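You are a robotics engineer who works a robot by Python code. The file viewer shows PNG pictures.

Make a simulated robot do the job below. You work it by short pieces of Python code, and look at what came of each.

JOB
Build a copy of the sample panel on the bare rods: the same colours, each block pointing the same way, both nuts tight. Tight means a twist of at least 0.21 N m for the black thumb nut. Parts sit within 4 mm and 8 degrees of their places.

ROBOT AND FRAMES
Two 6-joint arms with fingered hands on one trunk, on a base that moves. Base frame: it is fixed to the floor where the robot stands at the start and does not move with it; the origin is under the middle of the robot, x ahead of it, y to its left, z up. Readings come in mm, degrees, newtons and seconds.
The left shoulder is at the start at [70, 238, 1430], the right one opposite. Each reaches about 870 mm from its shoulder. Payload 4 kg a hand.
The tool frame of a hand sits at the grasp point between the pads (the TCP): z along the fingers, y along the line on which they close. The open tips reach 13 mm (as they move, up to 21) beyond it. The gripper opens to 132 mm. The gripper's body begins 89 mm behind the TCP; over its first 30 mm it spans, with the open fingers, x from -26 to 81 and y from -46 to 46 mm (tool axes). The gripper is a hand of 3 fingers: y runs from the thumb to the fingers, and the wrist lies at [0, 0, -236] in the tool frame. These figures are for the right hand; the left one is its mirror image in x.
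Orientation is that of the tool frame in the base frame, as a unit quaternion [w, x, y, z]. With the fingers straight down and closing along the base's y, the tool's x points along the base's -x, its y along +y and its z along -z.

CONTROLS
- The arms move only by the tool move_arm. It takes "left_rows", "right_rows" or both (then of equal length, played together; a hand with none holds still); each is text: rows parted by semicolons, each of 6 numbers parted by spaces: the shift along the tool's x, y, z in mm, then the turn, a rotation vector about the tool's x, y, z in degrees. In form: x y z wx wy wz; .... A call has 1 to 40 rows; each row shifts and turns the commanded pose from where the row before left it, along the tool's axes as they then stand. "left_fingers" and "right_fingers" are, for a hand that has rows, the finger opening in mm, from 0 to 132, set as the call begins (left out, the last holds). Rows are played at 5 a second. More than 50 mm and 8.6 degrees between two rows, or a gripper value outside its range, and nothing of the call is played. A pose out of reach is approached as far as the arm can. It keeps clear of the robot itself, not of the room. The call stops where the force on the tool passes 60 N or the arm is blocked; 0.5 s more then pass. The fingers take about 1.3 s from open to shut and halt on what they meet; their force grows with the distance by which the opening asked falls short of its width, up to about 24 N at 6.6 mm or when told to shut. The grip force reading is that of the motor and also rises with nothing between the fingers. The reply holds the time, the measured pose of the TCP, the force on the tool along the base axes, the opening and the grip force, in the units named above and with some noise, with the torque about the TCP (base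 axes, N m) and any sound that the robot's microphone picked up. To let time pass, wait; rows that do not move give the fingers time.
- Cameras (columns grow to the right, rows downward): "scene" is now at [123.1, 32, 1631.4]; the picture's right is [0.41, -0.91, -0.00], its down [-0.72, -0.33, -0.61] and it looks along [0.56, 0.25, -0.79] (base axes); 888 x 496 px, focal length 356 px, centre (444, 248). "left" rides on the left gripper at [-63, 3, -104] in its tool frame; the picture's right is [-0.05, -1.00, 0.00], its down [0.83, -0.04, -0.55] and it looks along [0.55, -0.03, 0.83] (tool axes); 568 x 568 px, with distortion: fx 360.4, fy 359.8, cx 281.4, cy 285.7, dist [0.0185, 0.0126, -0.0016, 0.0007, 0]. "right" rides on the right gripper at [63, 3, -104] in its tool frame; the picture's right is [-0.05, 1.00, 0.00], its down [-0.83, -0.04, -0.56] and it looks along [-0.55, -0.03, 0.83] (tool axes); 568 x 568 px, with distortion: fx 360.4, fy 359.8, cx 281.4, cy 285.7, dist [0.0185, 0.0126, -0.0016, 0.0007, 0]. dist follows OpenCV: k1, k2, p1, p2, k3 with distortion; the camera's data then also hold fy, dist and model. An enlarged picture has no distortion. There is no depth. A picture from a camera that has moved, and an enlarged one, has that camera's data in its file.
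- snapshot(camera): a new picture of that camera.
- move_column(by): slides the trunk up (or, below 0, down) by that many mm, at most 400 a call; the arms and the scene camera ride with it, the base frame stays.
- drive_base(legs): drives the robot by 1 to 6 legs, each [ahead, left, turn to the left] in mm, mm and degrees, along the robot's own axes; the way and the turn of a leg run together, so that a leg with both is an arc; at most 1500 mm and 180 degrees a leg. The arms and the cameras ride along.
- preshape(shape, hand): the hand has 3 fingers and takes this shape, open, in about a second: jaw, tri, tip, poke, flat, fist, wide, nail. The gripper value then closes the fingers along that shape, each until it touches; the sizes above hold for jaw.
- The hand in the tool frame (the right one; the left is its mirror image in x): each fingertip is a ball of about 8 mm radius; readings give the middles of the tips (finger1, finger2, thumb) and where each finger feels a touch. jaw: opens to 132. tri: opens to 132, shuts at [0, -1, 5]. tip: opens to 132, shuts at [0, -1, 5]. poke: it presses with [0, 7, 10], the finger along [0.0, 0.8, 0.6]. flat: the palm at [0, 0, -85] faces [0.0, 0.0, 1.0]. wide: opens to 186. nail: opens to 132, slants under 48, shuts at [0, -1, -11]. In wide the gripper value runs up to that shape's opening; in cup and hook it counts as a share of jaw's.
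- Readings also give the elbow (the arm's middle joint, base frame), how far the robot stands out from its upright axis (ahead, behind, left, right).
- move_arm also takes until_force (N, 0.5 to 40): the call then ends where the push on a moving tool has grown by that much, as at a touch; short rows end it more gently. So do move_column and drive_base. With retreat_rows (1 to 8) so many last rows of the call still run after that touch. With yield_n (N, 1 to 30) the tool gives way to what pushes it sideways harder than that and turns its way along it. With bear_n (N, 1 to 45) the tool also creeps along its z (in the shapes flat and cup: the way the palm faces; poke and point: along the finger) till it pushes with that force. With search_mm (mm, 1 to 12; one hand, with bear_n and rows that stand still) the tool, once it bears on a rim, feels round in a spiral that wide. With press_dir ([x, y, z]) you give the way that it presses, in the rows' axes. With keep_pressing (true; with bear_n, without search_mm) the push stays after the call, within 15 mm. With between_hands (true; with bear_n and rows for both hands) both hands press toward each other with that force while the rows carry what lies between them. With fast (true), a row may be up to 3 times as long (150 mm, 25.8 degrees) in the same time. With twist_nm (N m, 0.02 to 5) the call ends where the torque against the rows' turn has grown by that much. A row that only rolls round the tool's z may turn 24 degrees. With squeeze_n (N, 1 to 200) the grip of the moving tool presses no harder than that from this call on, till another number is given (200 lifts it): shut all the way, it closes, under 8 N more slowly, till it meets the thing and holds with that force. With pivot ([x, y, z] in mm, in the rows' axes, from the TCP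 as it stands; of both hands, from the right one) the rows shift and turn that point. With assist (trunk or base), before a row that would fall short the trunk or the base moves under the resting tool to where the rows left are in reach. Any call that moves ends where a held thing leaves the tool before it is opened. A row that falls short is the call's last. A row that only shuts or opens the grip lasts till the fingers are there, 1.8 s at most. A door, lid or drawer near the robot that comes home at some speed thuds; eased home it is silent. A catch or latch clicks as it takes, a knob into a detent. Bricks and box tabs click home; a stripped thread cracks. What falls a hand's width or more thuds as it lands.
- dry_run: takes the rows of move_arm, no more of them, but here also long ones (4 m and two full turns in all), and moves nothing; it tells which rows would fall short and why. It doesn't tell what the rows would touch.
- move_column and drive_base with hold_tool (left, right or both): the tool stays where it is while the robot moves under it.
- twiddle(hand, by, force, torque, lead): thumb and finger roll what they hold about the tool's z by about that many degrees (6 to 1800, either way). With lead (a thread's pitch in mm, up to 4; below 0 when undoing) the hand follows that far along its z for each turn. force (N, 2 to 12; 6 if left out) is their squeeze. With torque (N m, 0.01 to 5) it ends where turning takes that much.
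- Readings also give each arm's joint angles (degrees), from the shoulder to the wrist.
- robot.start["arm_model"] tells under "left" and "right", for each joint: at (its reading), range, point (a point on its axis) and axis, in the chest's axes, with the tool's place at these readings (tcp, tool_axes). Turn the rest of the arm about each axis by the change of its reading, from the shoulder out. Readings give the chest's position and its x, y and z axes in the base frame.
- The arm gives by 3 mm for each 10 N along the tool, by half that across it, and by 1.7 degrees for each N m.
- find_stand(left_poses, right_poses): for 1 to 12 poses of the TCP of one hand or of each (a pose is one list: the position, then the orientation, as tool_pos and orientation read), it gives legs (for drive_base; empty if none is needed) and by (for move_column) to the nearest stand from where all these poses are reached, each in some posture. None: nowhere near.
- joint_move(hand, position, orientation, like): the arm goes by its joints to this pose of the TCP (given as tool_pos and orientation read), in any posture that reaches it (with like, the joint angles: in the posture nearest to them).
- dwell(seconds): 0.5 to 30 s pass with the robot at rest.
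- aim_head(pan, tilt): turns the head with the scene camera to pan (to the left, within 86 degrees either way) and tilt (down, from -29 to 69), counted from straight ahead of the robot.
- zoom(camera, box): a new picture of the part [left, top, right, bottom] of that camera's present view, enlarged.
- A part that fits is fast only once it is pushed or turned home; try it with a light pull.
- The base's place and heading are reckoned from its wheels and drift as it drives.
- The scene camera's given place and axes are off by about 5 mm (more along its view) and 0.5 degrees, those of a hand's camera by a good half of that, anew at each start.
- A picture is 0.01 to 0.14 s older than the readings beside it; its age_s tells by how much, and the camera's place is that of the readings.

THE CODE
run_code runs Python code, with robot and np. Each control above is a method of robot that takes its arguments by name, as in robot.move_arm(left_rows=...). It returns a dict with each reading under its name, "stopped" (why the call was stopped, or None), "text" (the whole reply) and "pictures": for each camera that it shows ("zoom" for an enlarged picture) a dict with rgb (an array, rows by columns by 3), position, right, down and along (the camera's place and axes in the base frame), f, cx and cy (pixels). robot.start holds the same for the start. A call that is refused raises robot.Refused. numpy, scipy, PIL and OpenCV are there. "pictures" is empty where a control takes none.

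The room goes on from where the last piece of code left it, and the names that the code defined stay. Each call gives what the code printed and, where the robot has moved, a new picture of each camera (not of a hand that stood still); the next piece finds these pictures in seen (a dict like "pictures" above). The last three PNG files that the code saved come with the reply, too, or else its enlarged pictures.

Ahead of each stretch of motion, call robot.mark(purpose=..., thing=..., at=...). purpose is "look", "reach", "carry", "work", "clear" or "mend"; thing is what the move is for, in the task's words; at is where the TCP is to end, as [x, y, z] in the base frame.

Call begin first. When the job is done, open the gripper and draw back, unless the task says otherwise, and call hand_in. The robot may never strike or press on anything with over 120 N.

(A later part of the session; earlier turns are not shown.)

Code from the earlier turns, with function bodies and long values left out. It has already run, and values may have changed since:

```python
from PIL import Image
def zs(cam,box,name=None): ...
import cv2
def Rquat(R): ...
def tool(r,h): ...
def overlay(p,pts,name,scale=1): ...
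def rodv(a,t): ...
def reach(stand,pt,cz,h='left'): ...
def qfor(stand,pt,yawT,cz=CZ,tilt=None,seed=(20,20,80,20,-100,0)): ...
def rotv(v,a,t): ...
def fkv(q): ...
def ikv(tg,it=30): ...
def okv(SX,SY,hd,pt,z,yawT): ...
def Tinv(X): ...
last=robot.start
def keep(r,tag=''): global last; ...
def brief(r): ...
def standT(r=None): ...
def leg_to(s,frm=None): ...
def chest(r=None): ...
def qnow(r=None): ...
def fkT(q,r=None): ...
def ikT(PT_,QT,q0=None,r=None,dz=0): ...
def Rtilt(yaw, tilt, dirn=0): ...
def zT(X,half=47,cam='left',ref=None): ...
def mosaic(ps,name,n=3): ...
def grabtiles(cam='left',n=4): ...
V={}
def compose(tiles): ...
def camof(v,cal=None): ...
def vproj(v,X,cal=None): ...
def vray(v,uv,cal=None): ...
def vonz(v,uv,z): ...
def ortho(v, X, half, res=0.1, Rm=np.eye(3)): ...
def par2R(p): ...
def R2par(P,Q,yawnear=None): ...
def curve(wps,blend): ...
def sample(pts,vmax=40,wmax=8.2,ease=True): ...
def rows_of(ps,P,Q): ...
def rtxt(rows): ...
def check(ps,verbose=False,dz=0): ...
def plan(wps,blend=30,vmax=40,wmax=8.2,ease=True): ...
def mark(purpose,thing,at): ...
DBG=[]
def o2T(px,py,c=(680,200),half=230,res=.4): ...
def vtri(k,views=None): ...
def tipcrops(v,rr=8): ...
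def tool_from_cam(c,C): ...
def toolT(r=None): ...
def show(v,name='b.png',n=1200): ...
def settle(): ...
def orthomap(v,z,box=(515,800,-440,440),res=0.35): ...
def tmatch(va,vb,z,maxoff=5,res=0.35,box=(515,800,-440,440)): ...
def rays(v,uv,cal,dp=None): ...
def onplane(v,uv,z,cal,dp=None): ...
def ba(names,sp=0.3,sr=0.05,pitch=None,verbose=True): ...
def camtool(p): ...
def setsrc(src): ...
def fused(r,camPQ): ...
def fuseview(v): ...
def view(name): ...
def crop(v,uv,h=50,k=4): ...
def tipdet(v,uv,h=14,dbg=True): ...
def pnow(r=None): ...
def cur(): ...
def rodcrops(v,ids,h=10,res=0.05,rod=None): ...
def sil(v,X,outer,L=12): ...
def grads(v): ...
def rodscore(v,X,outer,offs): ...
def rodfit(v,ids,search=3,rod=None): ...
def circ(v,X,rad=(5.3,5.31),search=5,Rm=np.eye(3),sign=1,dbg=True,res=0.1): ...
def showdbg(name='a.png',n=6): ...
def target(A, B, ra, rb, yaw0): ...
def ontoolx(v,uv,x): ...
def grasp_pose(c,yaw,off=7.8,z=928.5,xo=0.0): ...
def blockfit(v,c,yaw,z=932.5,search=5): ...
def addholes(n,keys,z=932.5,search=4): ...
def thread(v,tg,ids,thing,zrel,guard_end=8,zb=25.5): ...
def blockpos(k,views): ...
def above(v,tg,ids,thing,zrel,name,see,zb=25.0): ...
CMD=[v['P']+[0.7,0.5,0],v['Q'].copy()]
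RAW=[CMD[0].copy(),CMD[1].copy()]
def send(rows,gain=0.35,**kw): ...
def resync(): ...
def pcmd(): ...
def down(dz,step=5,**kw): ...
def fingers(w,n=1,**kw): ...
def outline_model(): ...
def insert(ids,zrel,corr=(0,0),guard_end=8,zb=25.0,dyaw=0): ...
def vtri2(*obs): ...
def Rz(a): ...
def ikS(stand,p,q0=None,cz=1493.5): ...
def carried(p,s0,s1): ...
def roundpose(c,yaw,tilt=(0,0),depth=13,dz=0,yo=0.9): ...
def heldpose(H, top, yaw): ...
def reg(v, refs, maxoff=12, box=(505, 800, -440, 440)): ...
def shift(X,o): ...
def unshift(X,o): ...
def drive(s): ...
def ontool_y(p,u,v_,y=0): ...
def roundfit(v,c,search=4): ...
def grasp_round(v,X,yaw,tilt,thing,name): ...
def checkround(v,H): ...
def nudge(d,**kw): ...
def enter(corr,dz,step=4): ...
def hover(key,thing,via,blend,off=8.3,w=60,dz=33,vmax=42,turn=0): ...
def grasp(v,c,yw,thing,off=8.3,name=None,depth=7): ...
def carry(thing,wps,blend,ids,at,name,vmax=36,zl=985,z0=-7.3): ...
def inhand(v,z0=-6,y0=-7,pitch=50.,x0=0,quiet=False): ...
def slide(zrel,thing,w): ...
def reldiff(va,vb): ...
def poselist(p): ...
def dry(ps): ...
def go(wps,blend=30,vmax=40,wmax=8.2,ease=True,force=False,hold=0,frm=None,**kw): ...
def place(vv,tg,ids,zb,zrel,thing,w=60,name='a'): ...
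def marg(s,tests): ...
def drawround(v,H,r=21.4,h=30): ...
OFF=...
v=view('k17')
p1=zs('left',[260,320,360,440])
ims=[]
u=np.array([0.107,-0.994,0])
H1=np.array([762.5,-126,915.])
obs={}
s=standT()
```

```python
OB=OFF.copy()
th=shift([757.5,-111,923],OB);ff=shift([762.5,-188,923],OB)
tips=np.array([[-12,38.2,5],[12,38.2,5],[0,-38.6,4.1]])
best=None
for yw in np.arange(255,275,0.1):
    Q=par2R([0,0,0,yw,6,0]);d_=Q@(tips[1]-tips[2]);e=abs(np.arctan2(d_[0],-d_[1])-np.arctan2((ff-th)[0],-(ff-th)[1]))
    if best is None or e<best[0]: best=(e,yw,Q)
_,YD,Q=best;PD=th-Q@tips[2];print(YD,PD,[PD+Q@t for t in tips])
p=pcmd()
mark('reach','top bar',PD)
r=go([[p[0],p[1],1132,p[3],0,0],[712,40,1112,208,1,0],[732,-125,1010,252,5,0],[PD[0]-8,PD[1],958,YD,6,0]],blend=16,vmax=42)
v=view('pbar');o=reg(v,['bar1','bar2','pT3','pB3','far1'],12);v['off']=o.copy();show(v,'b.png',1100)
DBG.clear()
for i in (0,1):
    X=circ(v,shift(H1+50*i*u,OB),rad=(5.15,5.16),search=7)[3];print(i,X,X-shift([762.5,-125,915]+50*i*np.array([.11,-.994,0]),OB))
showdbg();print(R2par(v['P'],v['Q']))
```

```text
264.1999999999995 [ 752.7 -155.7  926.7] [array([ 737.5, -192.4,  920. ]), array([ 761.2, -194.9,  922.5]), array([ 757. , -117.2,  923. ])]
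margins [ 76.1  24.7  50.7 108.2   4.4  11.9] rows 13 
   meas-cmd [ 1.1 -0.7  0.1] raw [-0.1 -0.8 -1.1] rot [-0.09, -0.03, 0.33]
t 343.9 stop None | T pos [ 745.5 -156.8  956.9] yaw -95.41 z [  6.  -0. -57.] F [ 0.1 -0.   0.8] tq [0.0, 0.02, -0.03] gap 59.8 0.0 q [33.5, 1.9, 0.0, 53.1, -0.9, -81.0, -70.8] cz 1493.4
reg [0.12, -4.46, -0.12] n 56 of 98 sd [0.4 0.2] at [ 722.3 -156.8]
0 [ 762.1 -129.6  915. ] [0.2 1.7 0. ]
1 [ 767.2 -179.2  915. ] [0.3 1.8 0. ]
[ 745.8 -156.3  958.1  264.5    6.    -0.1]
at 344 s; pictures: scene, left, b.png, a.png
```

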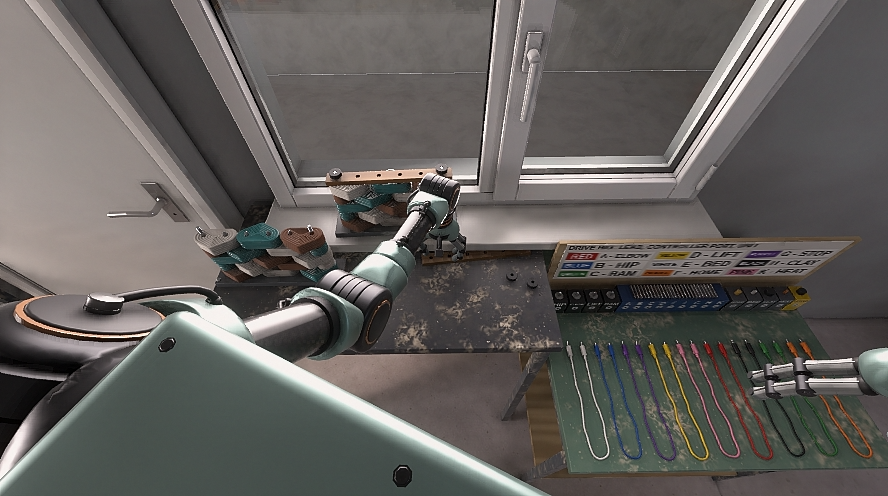

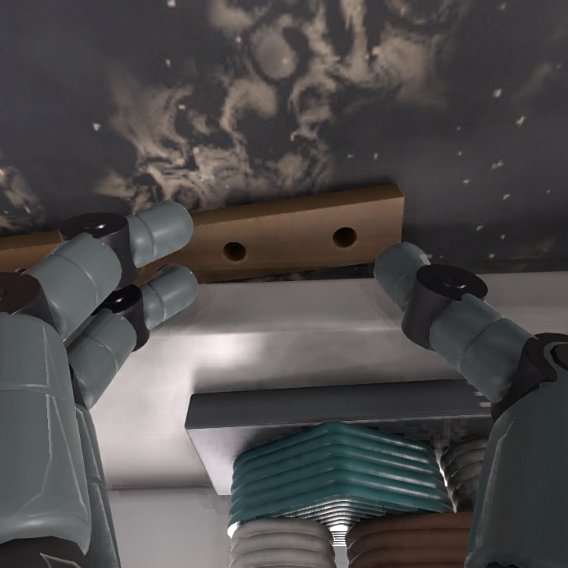

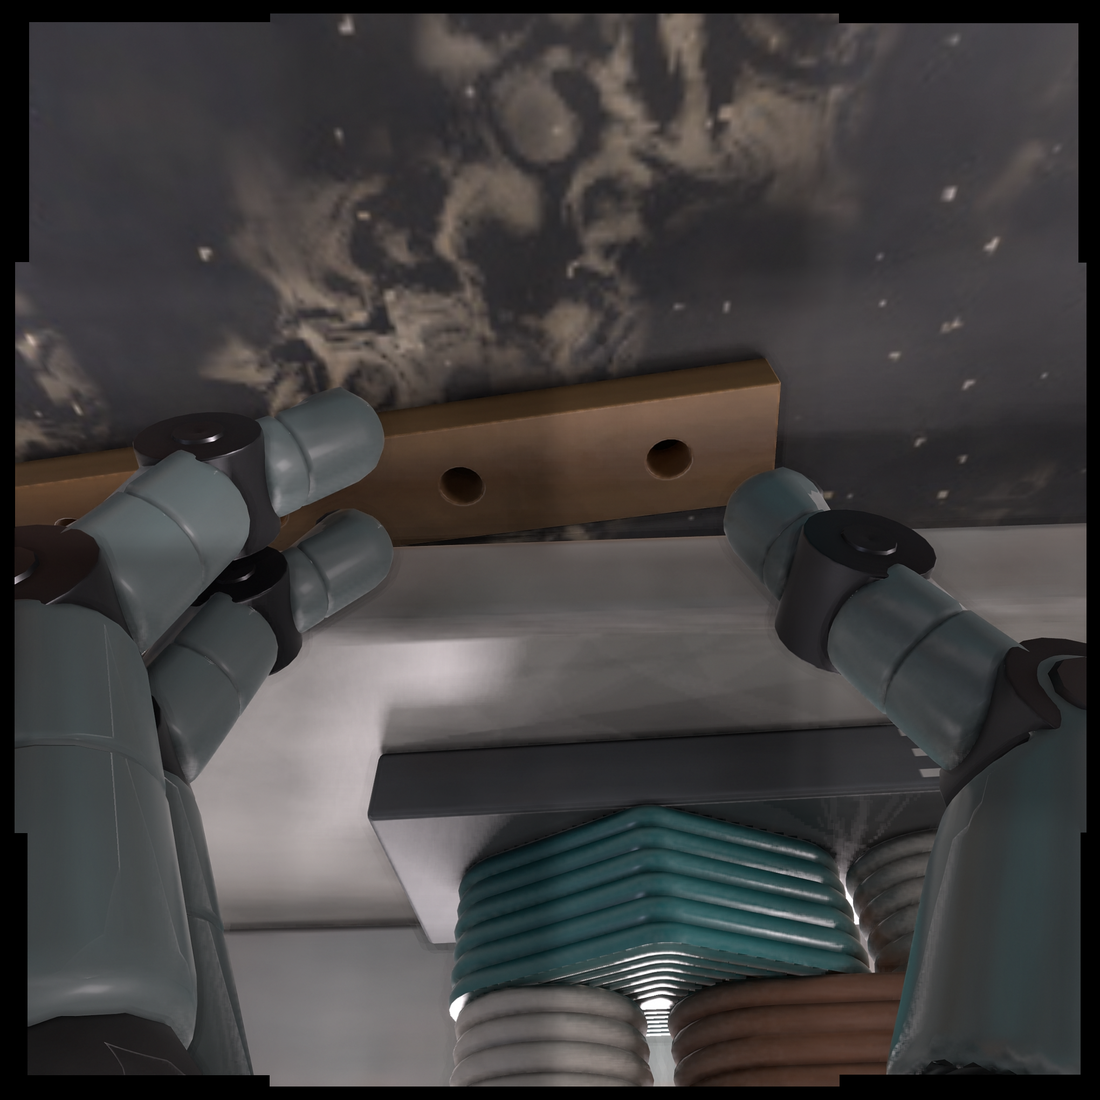

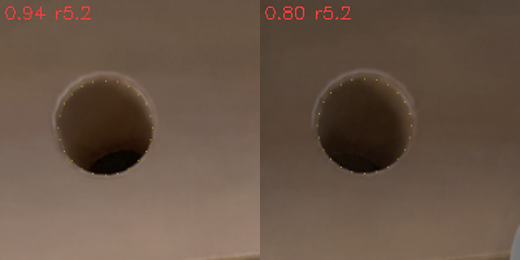

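```python
PD2=PD+[0.3,1.7,0]
mark('reach','top bar',PD2)
r=go([[PD2[0],PD2[1],934,YD,6,0]],vmax=14,until_force=4)
if not r['stopped']:
    r=down(11,step=2.5,until_force=4)
print(pnow(),r['left_fingertips'],r.get('left_touch'))
v=view('tbar');show(v,'b.png',1100)
```

```text
margins [100.5  24.9  40.2 163.1  36.  100.7] rows 3 
   meas-cmd [ 1.4 -0.6  0.4] raw [ 0.5 -0.9 -0.7] rot [-0.15, -0.01, 0.18]
t 345.4 stop None | T pos [ 754.3 -154.2  934.9] yaw -95.53 z [  5.9  -0.2 -57. ] F [0.5 0.7 0.5] tq [-0.03, 0.03, -0.01] gap 59.8 0.0 q [37.0, 2.2, 0.0, 42.8, -0.6, -74.2, -71.1] cz 1493.3
t 347.0 stop stopped in row 5 (left hand): the force on the tool changed by as much as was asked; the commanded pose now lies on the row's line, as far along as the tool got | T pos [ 755.9 -155.3  927.2] yaw -95.64 z [  5.9  -0.2 -57. ] F [-1.1 -0.   0.5] tq [-0.06, -0.04, 0.01] gap 60.3 0.0 q [38.1, 2.3, 0.0, 39.6, -0.5, -72.0, -71.2] cz 1493.3
   !! left_touch: [-, [6.6, 39.2, 14.4], -]
[ 755.8 -155.   927.4  264.4    6.    -0.2] [[-12.2, 38.7, 5.1], [12.6, 38.3, 5.3], [-0.5, -39.8, 3.3]] [None, [6.6, 39.2, 14.4], None]
at 347 s; pictures: scene, left, b.png
```

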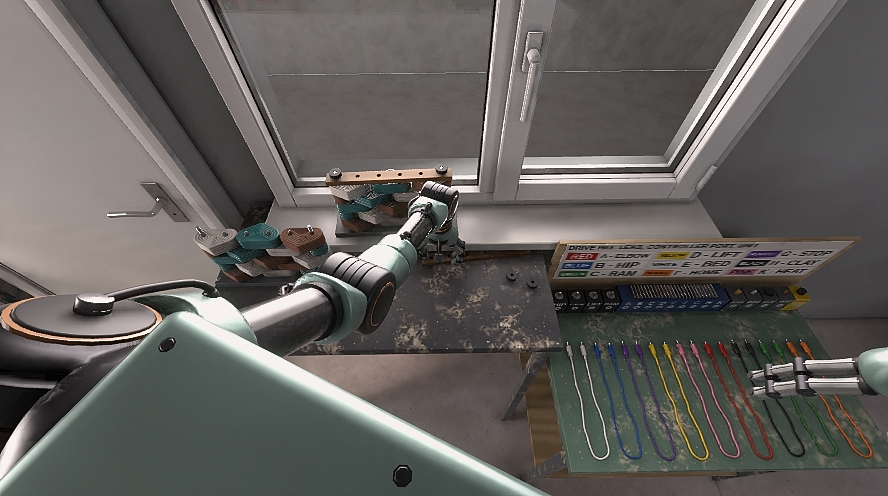

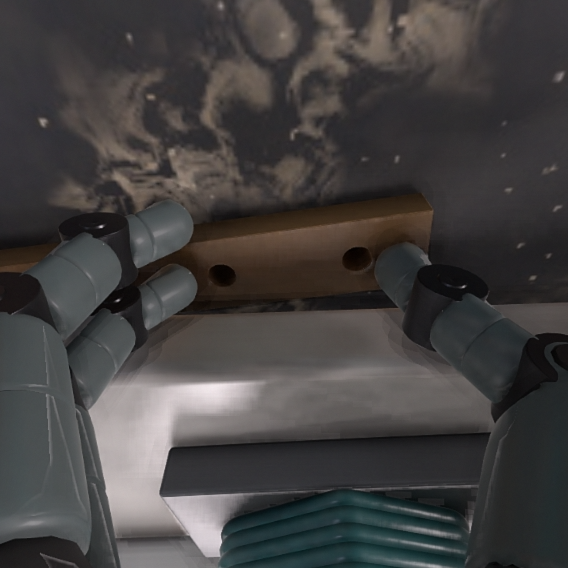

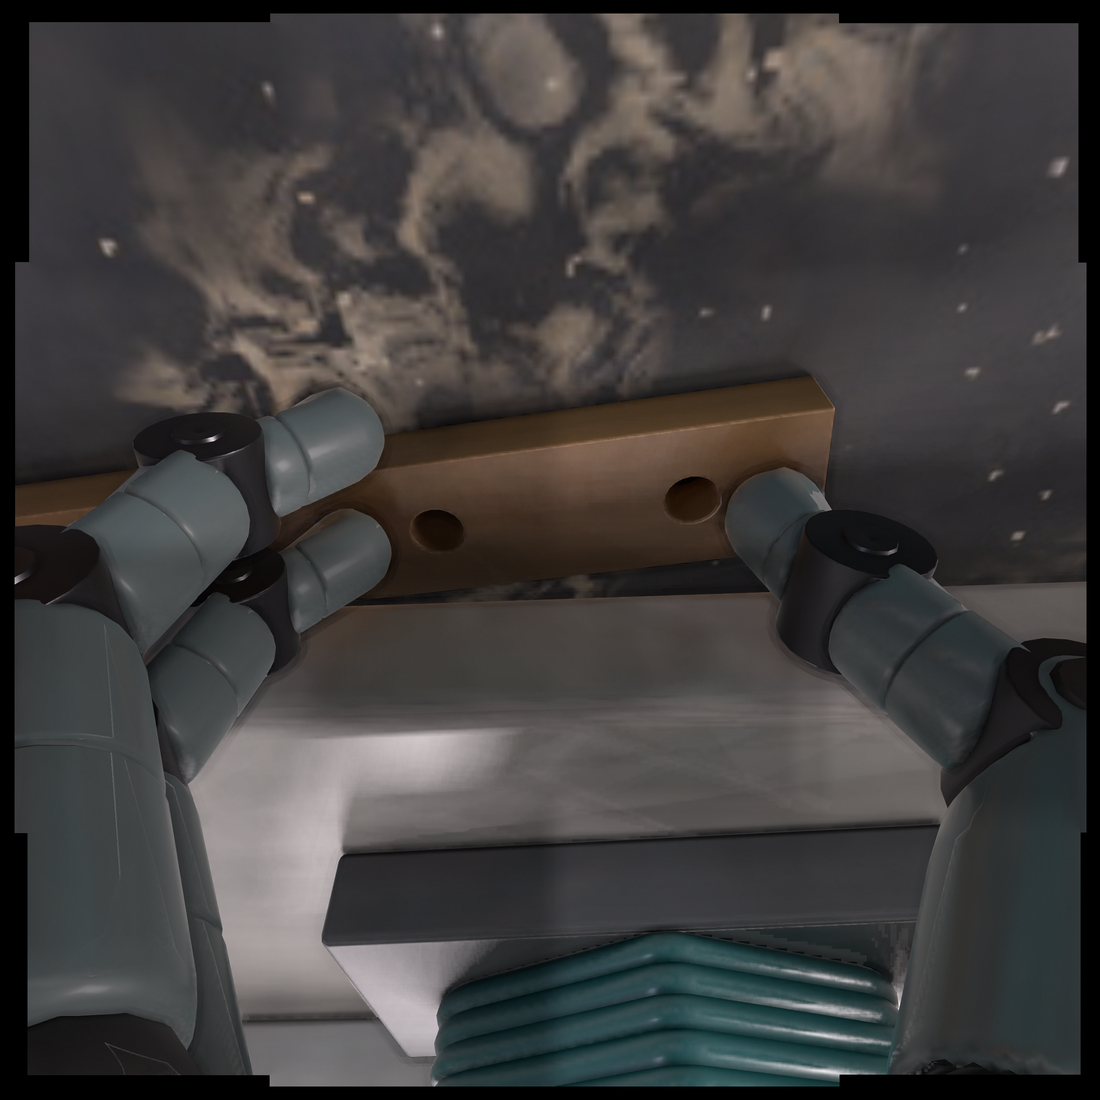

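```python
p0=pcmd();print(p0)
mark('work','top bar',[p0[0]-64,p0[1]+130,p0[2]])
ps=[[p0[0],p0[1],p0[2],p0[3],6,-0.6],[p0[0],p0[1],p0[2],p0[3],6,-1.0],[p0[0],p0[1],p0[2],p0[3],6,-1.0]]
for f in (0.1,0.27,0.5,0.75,1.0): ps.append([p0[0]-22*f,p0[1]+42*f,p0[2],p0[3],6,-1.0])
ps=[np.array(p) for p in ps];print(check(ps))
rows=rows_of(ps,*CMD)
pd=CMD[1].T@np.array([0,0,-1.])
r=send(rows,bear_n=9,press_dir=[round(float(x),3) for x in pd],keep_pressing=True)
print(r['text'][:300]);print(pnow(),r['left_fingertips'],r.get('left_touch'))
v=view('dbar');show(v,'b.png',1100)
```

```text
[ 755.8 -155.   927.4  264.4    6.    -0.2]
margins [ 93.8  25.4  36.7 160.   37.   98.8] rows 8 
True
t 349.1 stop None | T pos [ 735.1 -115.   925.7] yaw -95.48 z [  6.5  -1.3 -56.9] F [ 0.4 -3.3  8.9] tq [-0.31, -0.13, 0.02] gap 56.6 4.5 q [27.6, 6.0, 0.0, 56.0, 4.2, -77.1, -73.0] cz 1492.7
   !! left_touch: [-, [6.8, 44.8, 13.9], [-1.2, -34.8, 12.1]]
time: 349.1
left_tool_pos: [730.9, 139.5, 925.7]
left_orientation: [-0.001, 0.991, 0.124, 0.058]
left_ft_force: [1.5, -3.0, 8.9]
left_still pressing with: 9
left_torque: [-0.31, -0.13, 0.02]
left_finger_gap: 56.6
left_grip_force: 4.5
left_shape: jaw
left_fingertips: [[-12.7, 34.1, 5.2], [11.6, 43.0,
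[ 735.5 -115.4  926.2  264.6    6.6   -1.4] [[-12.7, 34.1, 5.2], [11.6, 43.0, 5.0], [-0.8, -35.7, 3.7]] [None, [6.8, 44.8, 13.9], [-1.2, -34.8, 12.1]]
at 349 s; pictures: scene, left, b.png
```

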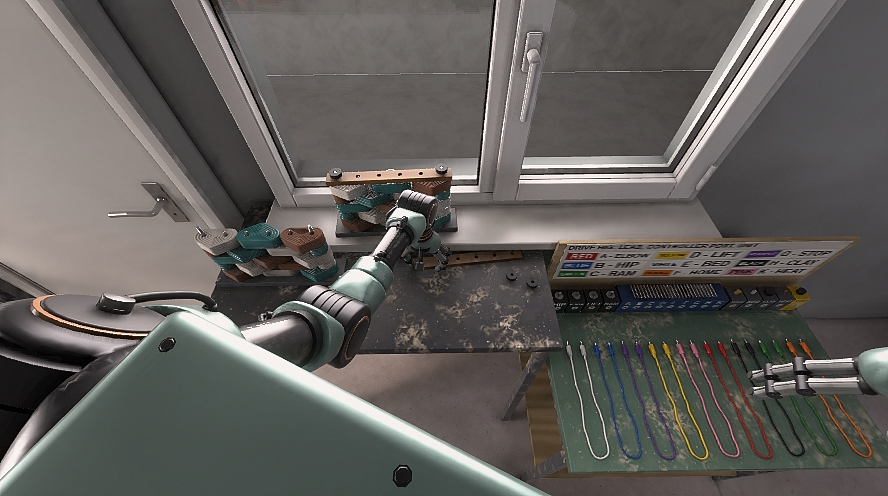

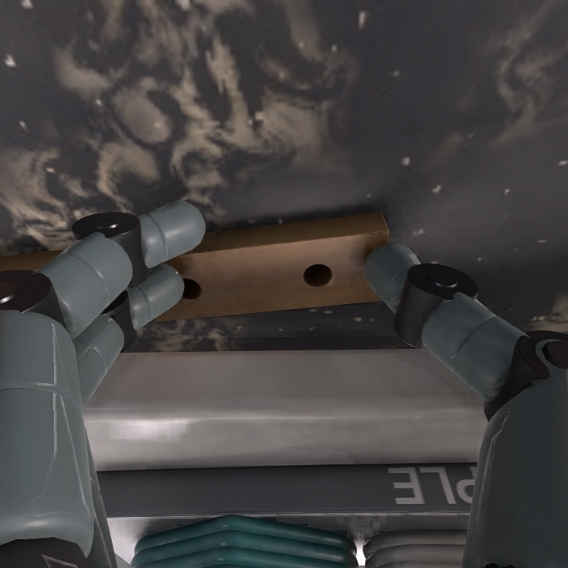

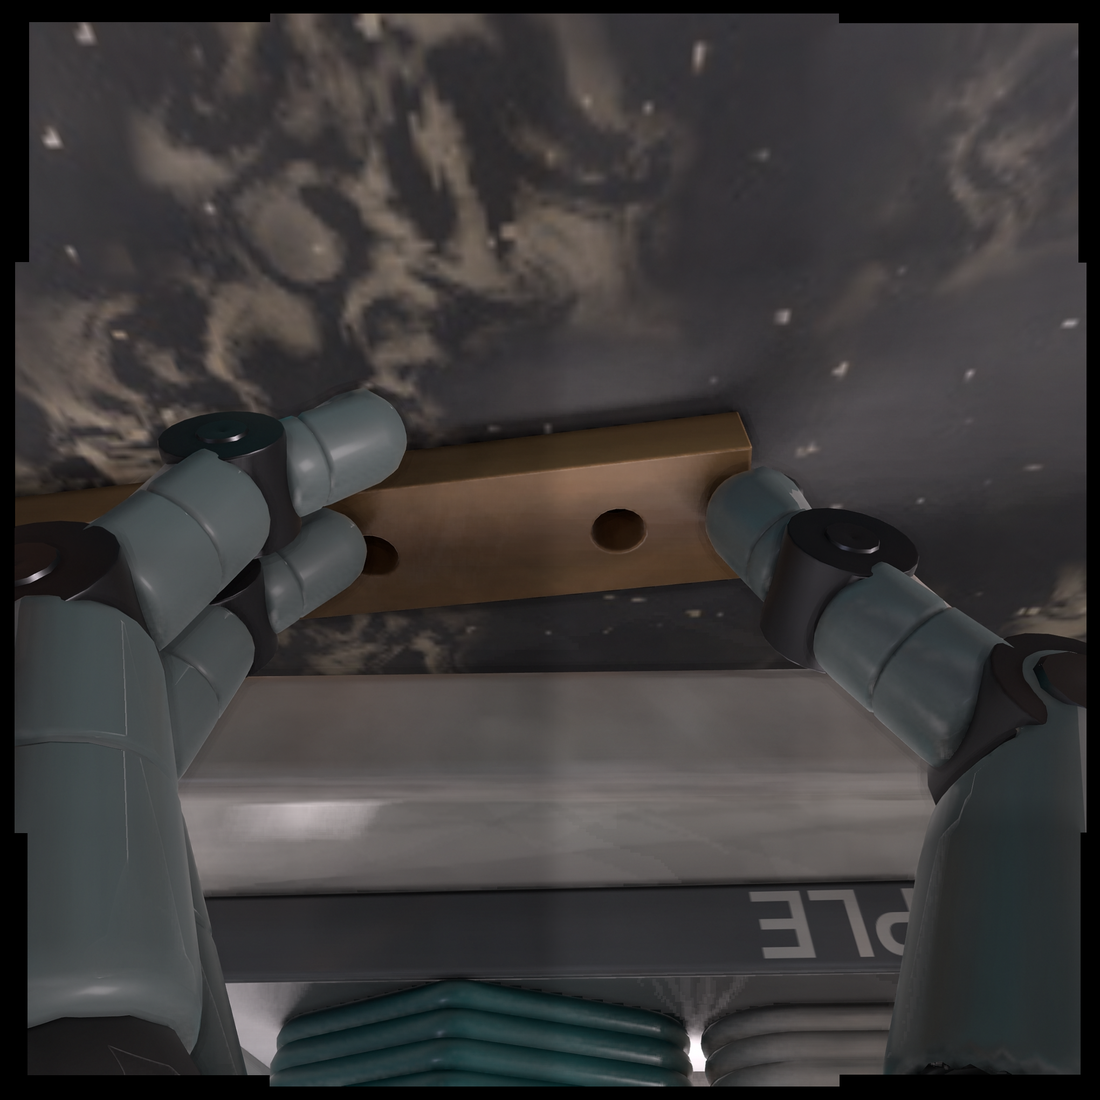

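```python
DBG.clear();v['off']=V['pbar']['off']
def barh(v,uvs):
    out=[]
    for uv in uvs:
        X=vonz(v,np.array(uv)*2040/1100,915);out.append(circ(v,X,rad=(5.15,5.16),search=3)[3])
    return out
hs=barh(v,[(619,530),(372,555)]);print(hs)
print('corner',vonz(v,np.array([751,446])*2040/1100,915),'front edge',vonz(v,np.array([400,486])*2040/1100,915))
for t in r['left_touch'][1:]: print('touch',v['P']+v['Q']@np.array(t))
for t in r['left_fingertips']: print('tip',v['P']+v['Q']@np.array(t))
vv=V['tbar'];print(barh(vv,[(692,499),(438,530)]),[vv['P']+vv['Q']@t for t in tips])
p=zs('scene',[380,220,580,320],'b.png');showdbg()
```

```text
[array([ 747.5, -103.6,  915. ]), array([ 752.4, -153.2,  915. ])]
corner [729.3 -80.6 915. ] front edge [ 735.6 -144.4  915. ]
touch [ 739.6 -160.9  913.7]
touch [739.  -80.9 913.5]
tip [ 720.3 -148.2  920. ]
tip [ 743.5 -159.4  923.1]
tip [738.6 -79.8 921.9]
[array([ 762., -129.,  915.]), array([ 767.1, -178.5,  915. ])] [array([ 740.7, -191.8,  920.9]), array([ 764.5, -194.2,  923.4]), array([ 760. , -116.6,  923.6])]
at 349 s; pictures: b.png, a.png
```

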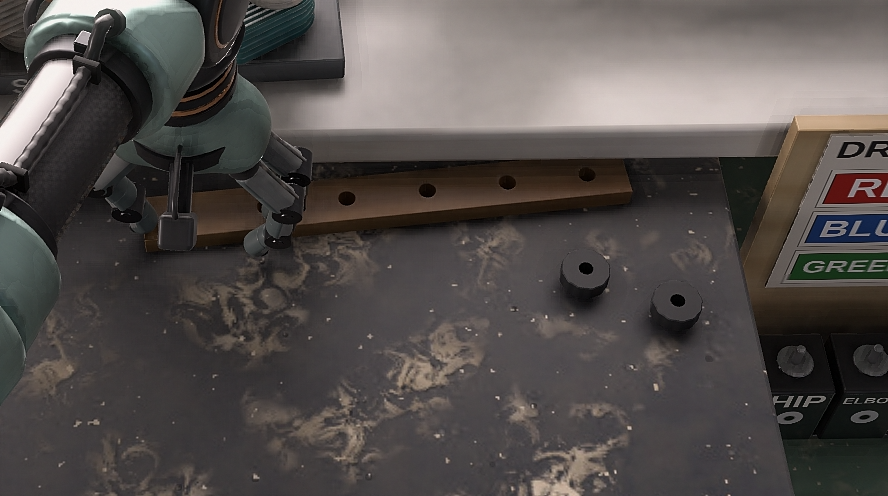

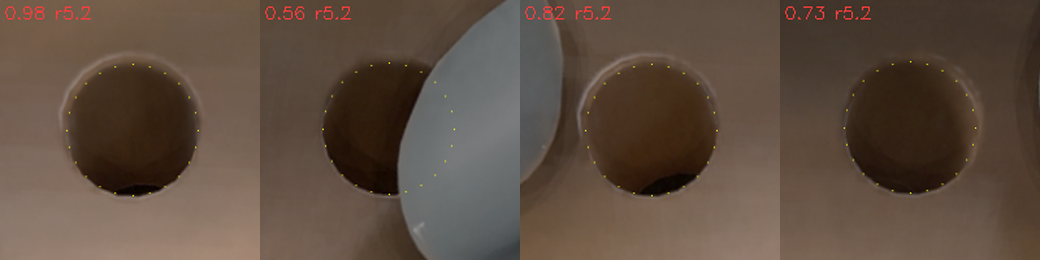

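```python
h1,h2=hs;ub=(h2-h1)/np.linalg.norm(h2-h1);ub=np.array([0.099,-0.995,0]);h3=h1+100*ub
tp=np.array([[0,-49.7,4.0],[9.2,50.0,5.0]])
best=None
for yw in np.arange(255,285,0.1):
    Q=par2R([0,0,0,yw,6,-2.0]);d_=Q@(tp[1]-tp[0]);e=abs(np.arctan2(d_[0],-d_[1])-np.arctan2(ub[0],-ub[1]))
    if best is None or e<best[0]: best=(e,yw,Q)
_,Y2,Q=best;P2=(h1+h3)/2-Q@tp.mean(0);P2[2]=925.0;print(Y2,P2)
p0=pcmd();print(p0)
mark('mend','top bar',P2)
ps=[np.array(x) for x in ([p0[0],p0[1],933,p0[3],6,-1.4],[(p0[0]+P2[0])/2,(p0[1]+P2[1])/2,935,(p0[3]+Y2)/2,6,-1.7],[P2[0],P2[1],933,Y2,6,-2.0],[P2[0],P2[1],931,Y2,6,-2.0])]
print(check(ps))
r=send(rows_of(ps,*CMD),left_fingers=82)
v=view('dbar2');show(v,'b.png',1100);DBG.clear()
for t in r['left_fingertips']: print('tip',v['P']+v['Q']@np.array(t))
print(circ(v,h2,rad=(5.15,5.16),search=4)[3],h1,h3,R2par(v['P'],v['Q']));showdbg()
```

```text
270.4999999999991 [ 747.4 -153.1  925. ]
[ 735.5 -115.4  926.2  264.6    6.6   -1.4]
margins [ 94.2  25.9  43.3 159.6  36.4  98.9] rows 4 
True
   meas-cmd [-3.2  1.6 -3.2] raw [-3.2  1.6 -3.2] rot [0.73, 0.23, -0.3]
t 350.4 stop None | T pos [ 744.4 -150.3  927.5] yaw -89.82 z [  5.7  -1.3 -57. ] F [ 1.  -0.6  2.4] tq [0.1, 0.06, -0.04] gap 78.9 0.0 q [34.3, 2.6, 0.0, 46.1, 1.1, -74.6, -65.8] cz 1492.8
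   !! left_touch: [-, -, [-4.7, -56.0, 12.4]]
tip [ 732.5 -200.3  922.8]
tip [ 756.7 -200.9  924.9]
tip [ 745.  -102.2  923.2]
[ 751.7 -152.5  915. ] [ 747.5 -103.6  915. ] [ 757.4 -203.1  915. ] [ 744.3 -151.5  927.8  270.2    5.8   -1.3]
at 350 s; pictures: scene, left, b.png, a.png
```

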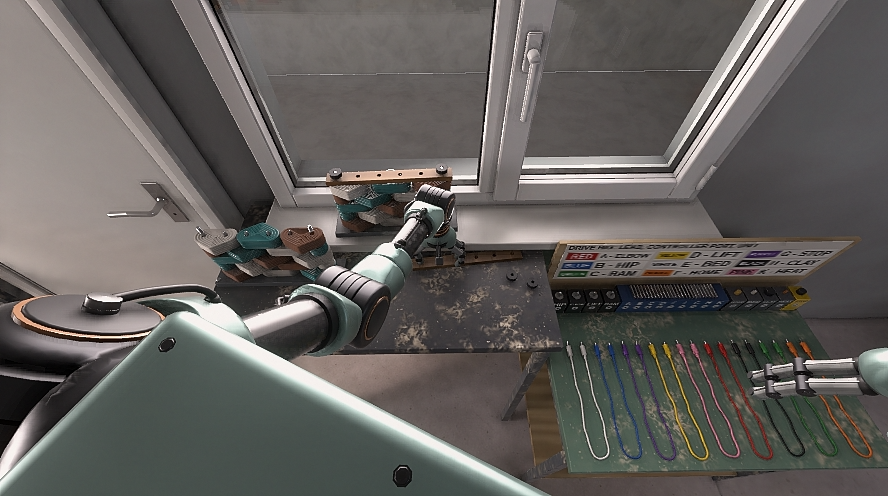

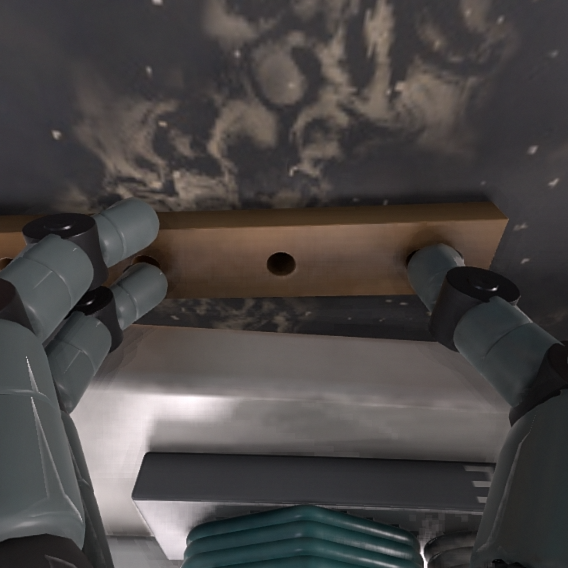

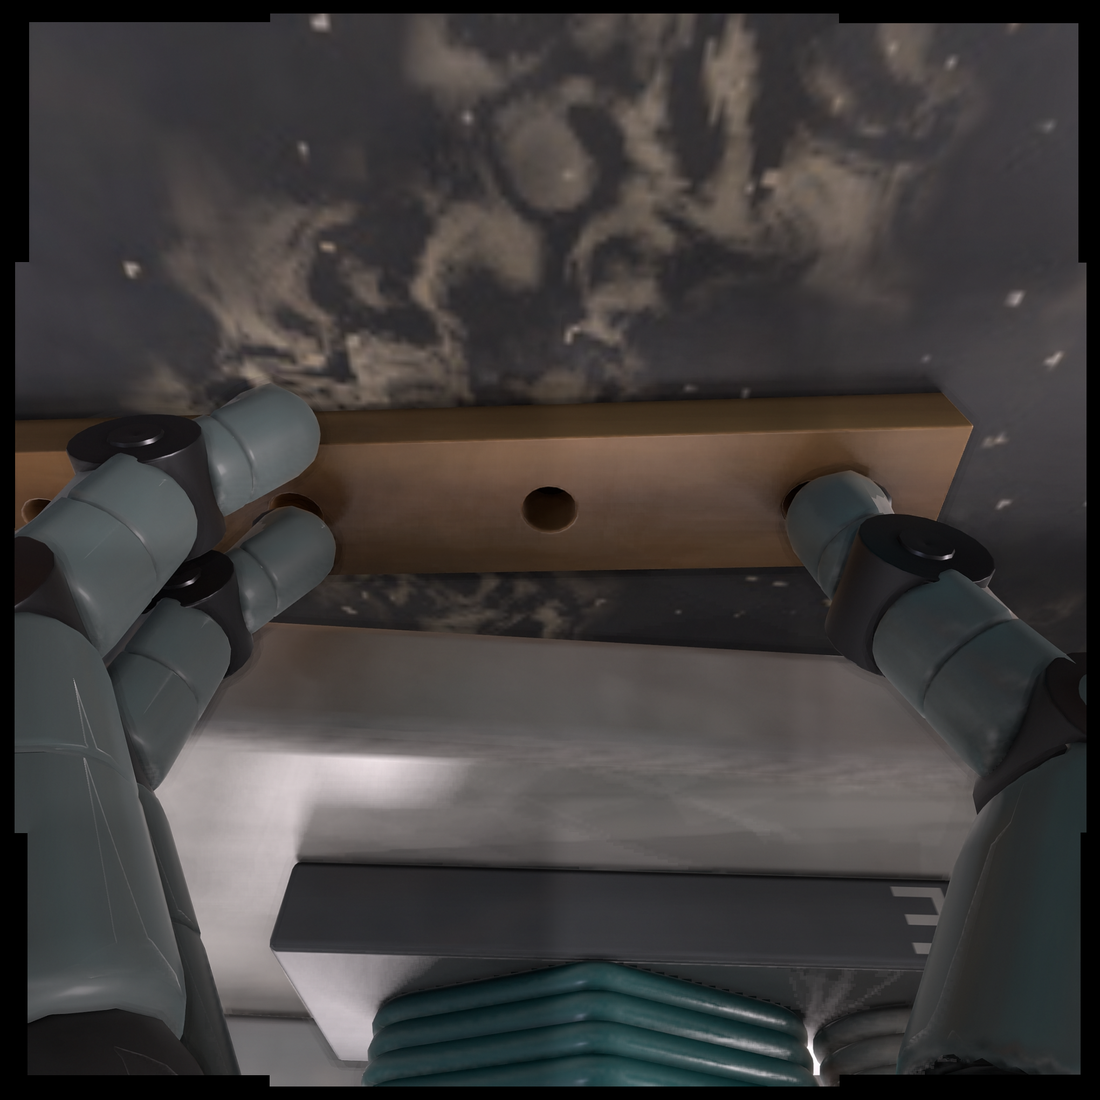

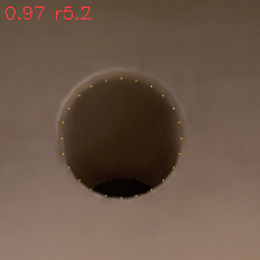

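```python
a=zs('left',[385,215,485,315]);b=zs('left',[90,235,190,335]);c_=zs('right',[20,220,120,320]);d_=zs('right',[455,180,555,280])
mosaic([a,b,c_,d_],'a.png',2)
a=zs('scene',[395,220,485,280]);b=zs('scene',[735,350,835,410]);
Image.fromarray(a['rgb']).save('b.png');Image.fromarray(b['rgb']).save('c.png')
```

```text
at 350 s; pictures: a.png, b.png, c.png
```

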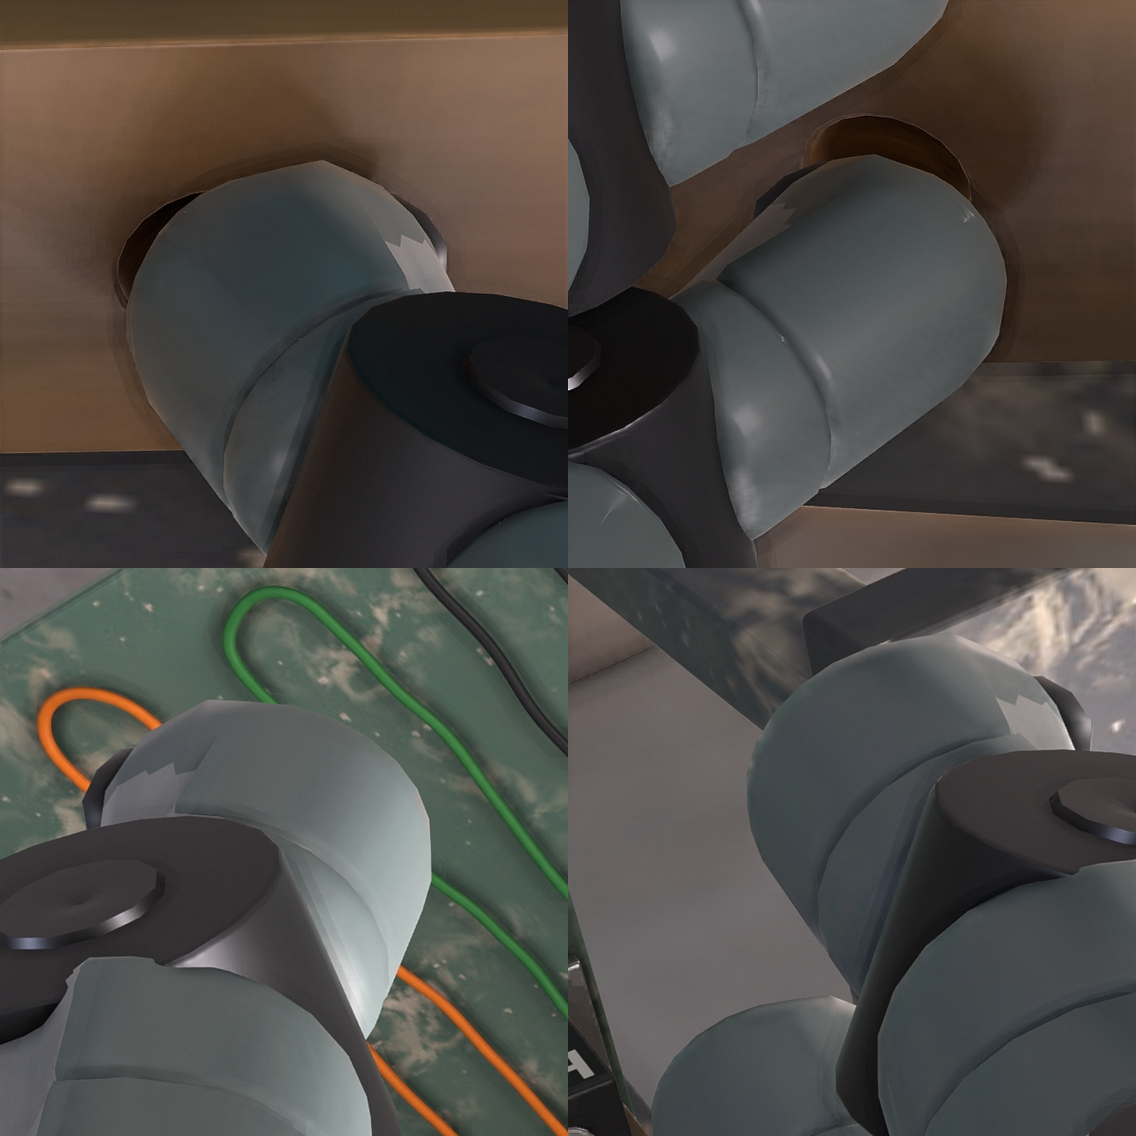

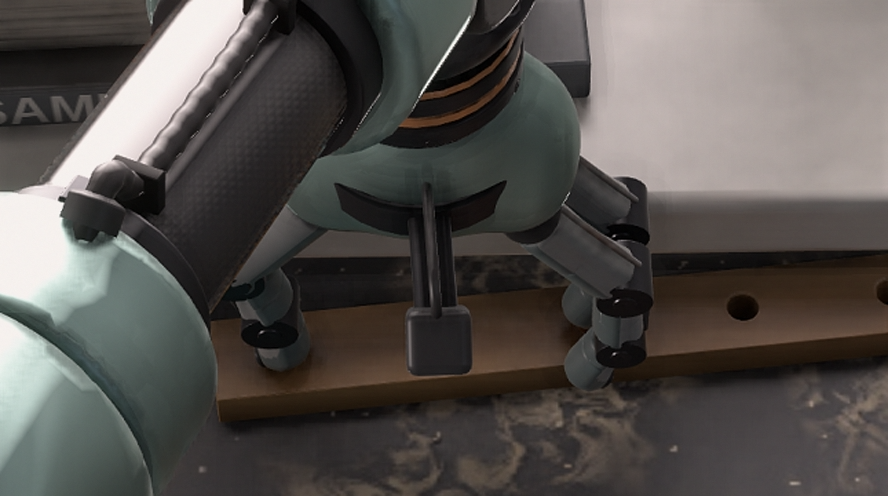

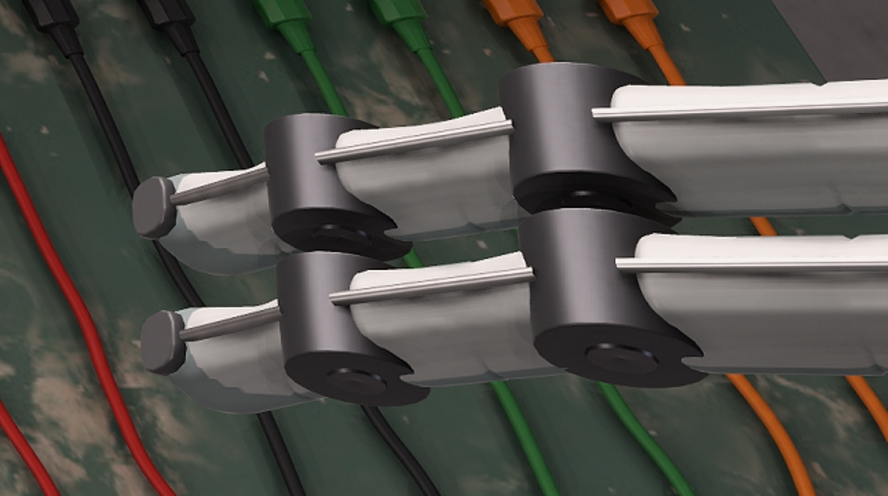

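```python
h2=np.array([751.7,-152.5,915]);h1=h2-50*ub;h3=h2+50*ub
w=75;tp=np.array([[-4.7,-(w/2+8.3)-6.5,12.4],[6.8,(w/2+8.3)+1.5,14.0]])
best=None
for yw in np.arange(255,285,0.1):
    Q=par2R([0,0,0,yw,9,-0.4]);d_=Q@(tp[1]-tp[0]);e=abs(np.arctan2(d_[0],-d_[1])-np.arctan2(ub[0],-ub[1]))
    if best is None or e<best[0]: best=(e,yw,Q)
_,Y2,Q=best;P2=(h1+h3)/2+[-1.2,0,0]-Q@tp.mean(0);print(Y2,P2,np.linalg.norm(tp[1]-tp[0]))
CMD[0]=v['P']+[0,0,-0.6];CMD[1]=v['Q'].copy();RAW[:]=[CMD[0].copy(),CMD[1].copy()]
p0=pcmd();mark('mend','top bar',P2)
ps=[np.array(x) for x in ([p0[0],p0[1],930,p0[3],7,-0.8],[P2[0],P2[1],930.3,Y2,9,-0.4],[P2[0],P2[1],929.3,Y2,9,-0.4])]
r=send(rows_of(ps,*CMD),left_fingers=w)
p0=pcmd();print(p0)
mark('work','top bar',[p0[0]-54,p0[1]+92,926.5])
ps=[p0.copy() for i in range(3)]+[p0+np.array([-15*f,22*f,0,0,0,0]) for f in (0.12,0.3,0.52,0.76,1.0)]
pd=CMD[1].T@np.array([0,0,-1.])
r=send(rows_of(ps,*CMD),bear_n=6,press_dir=[round(float(x),3) for x in pd],keep_pressing=True)
v=view('dbar3');show(v,'b.png',1100);DBG.clear()
for t in r['left_touch']:
    if t: print('touch',v['P']+v['Q']@np.array(t))
X=circ(v,h2+[-11,16,0],rad=(5.15,5.16),search=10)[3];print(X,X-h2,R2par(v['P'],v['Q']));showdbg()
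```

```text
269.0999999999992 [ 747.4 -154.9  927.9] 100.2744733219776
   meas-cmd [-0.5  0.8 -1. ] raw [-0.5  0.8 -1. ] rot [-0.13, 0.16, 0.1]
t 351.5 stop None | T pos [ 747.2 -153.1  927.9] yaw -90.81 z [  8.7  -0.5 -56.6] F [0.  0.3 0.2] tq [-0.01, 0.02, 0.01] gap 74.2 0.1 q [32.3, 1.7, 0.0, 49.2, -1.9, -73.2, -65.6] cz 1493.5
[ 747.2 -154.6  928.9  269.1    8.9   -0.4]
t 353.5 stop None | T pos [ 734.2 -136.2  924.7] yaw -90.67 z [  9.1  -0.5 -56.6] F [ 1.2 -2.3  5.2] tq [0.1, -0.01, -0.01] gap 74.1 0.1 q [26.9, 3.1, 0.0, 57.3, -0.4, -75.5, -66.3] cz 1493.3
   !! left_touch: [-, [6.7, 46.3, 13.8], [-0.8, -50.4, 11.0]]
touch [ 741.5 -181.7  913.7]
touch [734.9 -84.9 914.5]
[ 742.  -137.8  915. ] [-9.7 14.7  0. ] [ 733.3 -135.2  925.9  269.3    9.2   -0.6]
at 354 s; pictures: scene, left, b.png, a.png
```

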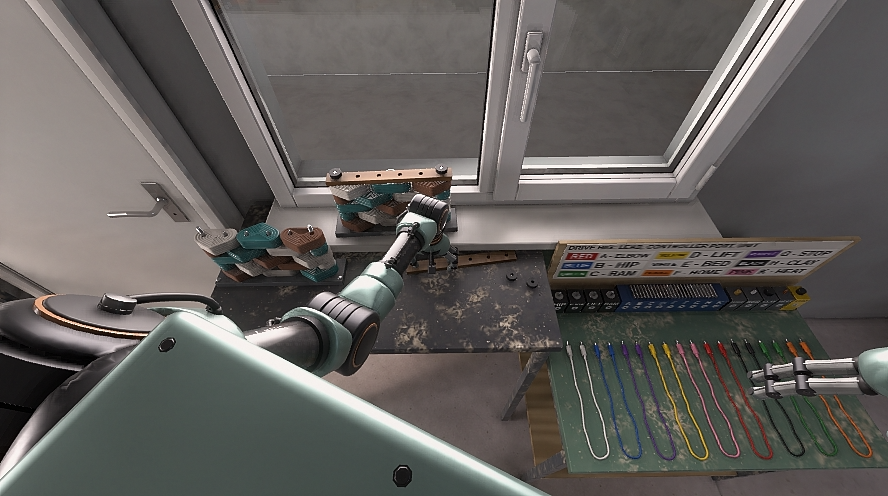

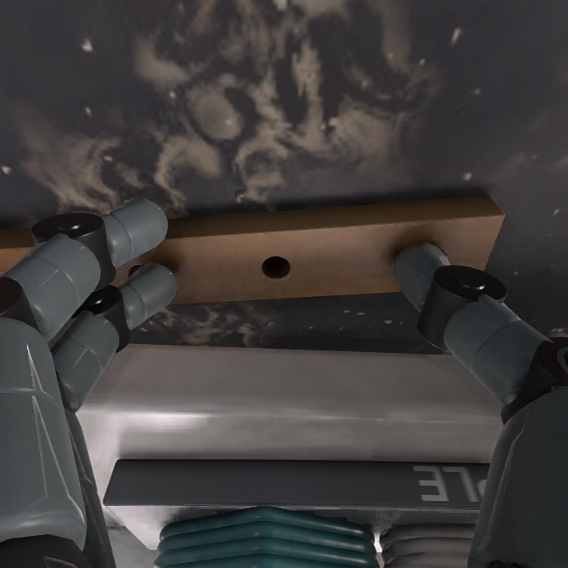

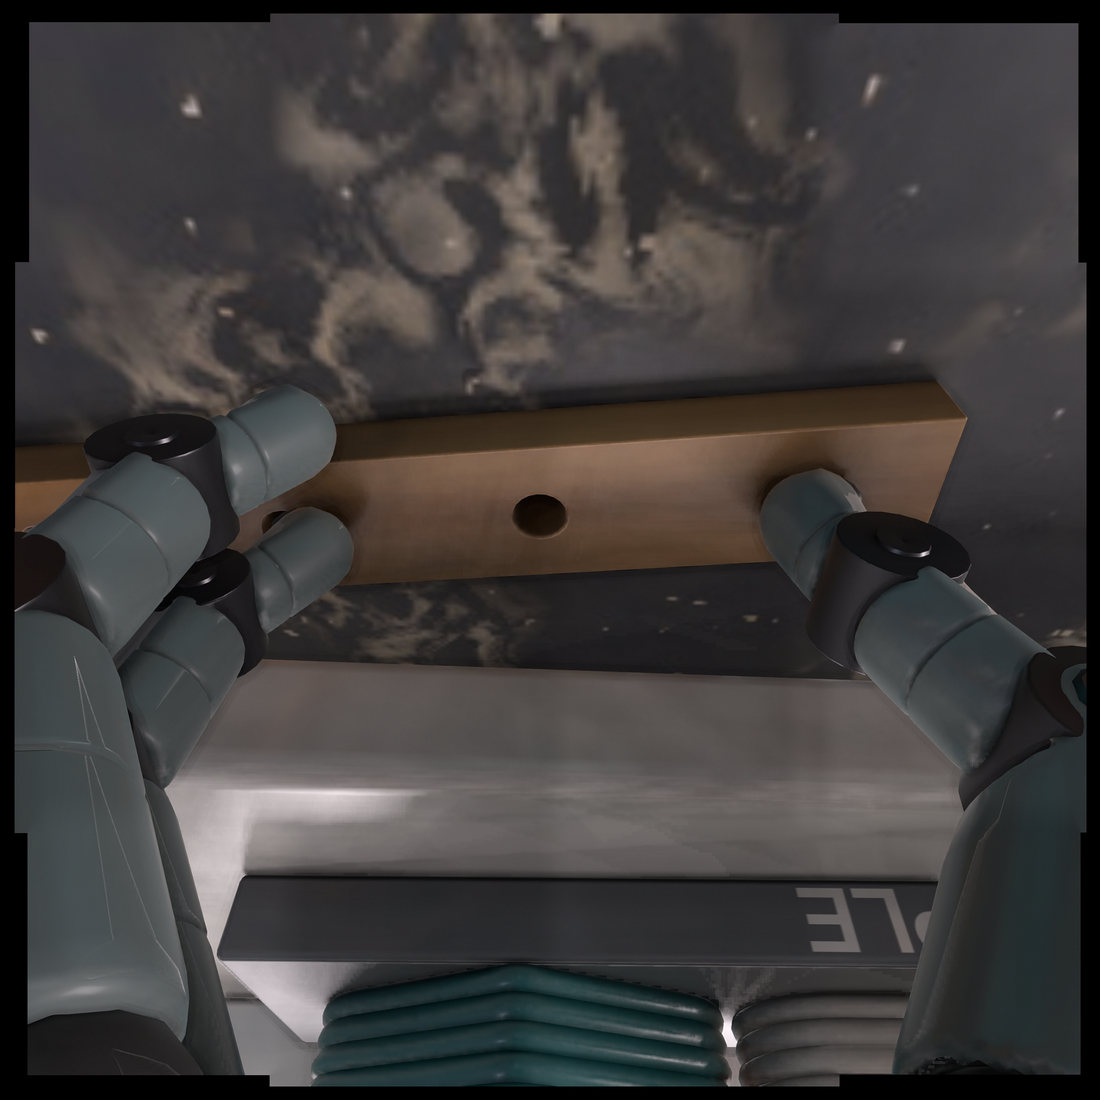

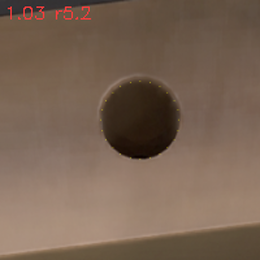

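```python
p0=pcmd();print(p0);h2=X.copy()
ps=[p0+np.array([-44*f,66*f,0,0,0,0]) for f in (0.05,0.15,0.28,0.42,0.56,0.7,0.83,0.94,1.0)]
mark('work','top bar',ps[-1])
print(check(ps))
r=send(rows_of(ps,*CMD),bear_n=6,press_dir=[round(float(x),3) for x in pd],keep_pressing=True)
v=view('dbar4');show(v,'b.png',1100);DBG.clear()
for t in r['left_touch']:
    if t: print('touch',v['P']+v['Q']@np.array(t))
X=circ(v,h2+[-40,64,0],rad=(5.15,5.16),search=10)[3];print(X,X-h2,R2par(v['P'],v['Q']));showdbg()
```

```text
[ 733.3 -135.2  925.9  269.3    9.2   -0.6]
margins [ 79.2  26.4  55.5 158.   34.4 104.8] rows 9 
True
t 355.8 stop None | T pos [689.5 -67.8 925.9] yaw -90.79 z [  9.1  -0.5 -56.6] F [ 0.7 -2.6  4.3] tq [0.04, -0.03, -0.03] gap 66.0 0.8 q [12.9, 9.4, 0.0, 76.4, 6.0, -80.8, -67.2] cz 1493.3
   !! left_touch: [-, [6.6, 43.0, 14.2], [-2.1, -44.2, 11.7]]
touch [ 697.4 -111.1  913.6]
touch [689.8 -23.7 914. ]
[701.  -75.2 915. ] [-41.   62.6   0. ] [689.3 -67.9 926.2 269.2   9.1  -0.5]
at 356 s; pictures: scene, left, b.png, a.png
```

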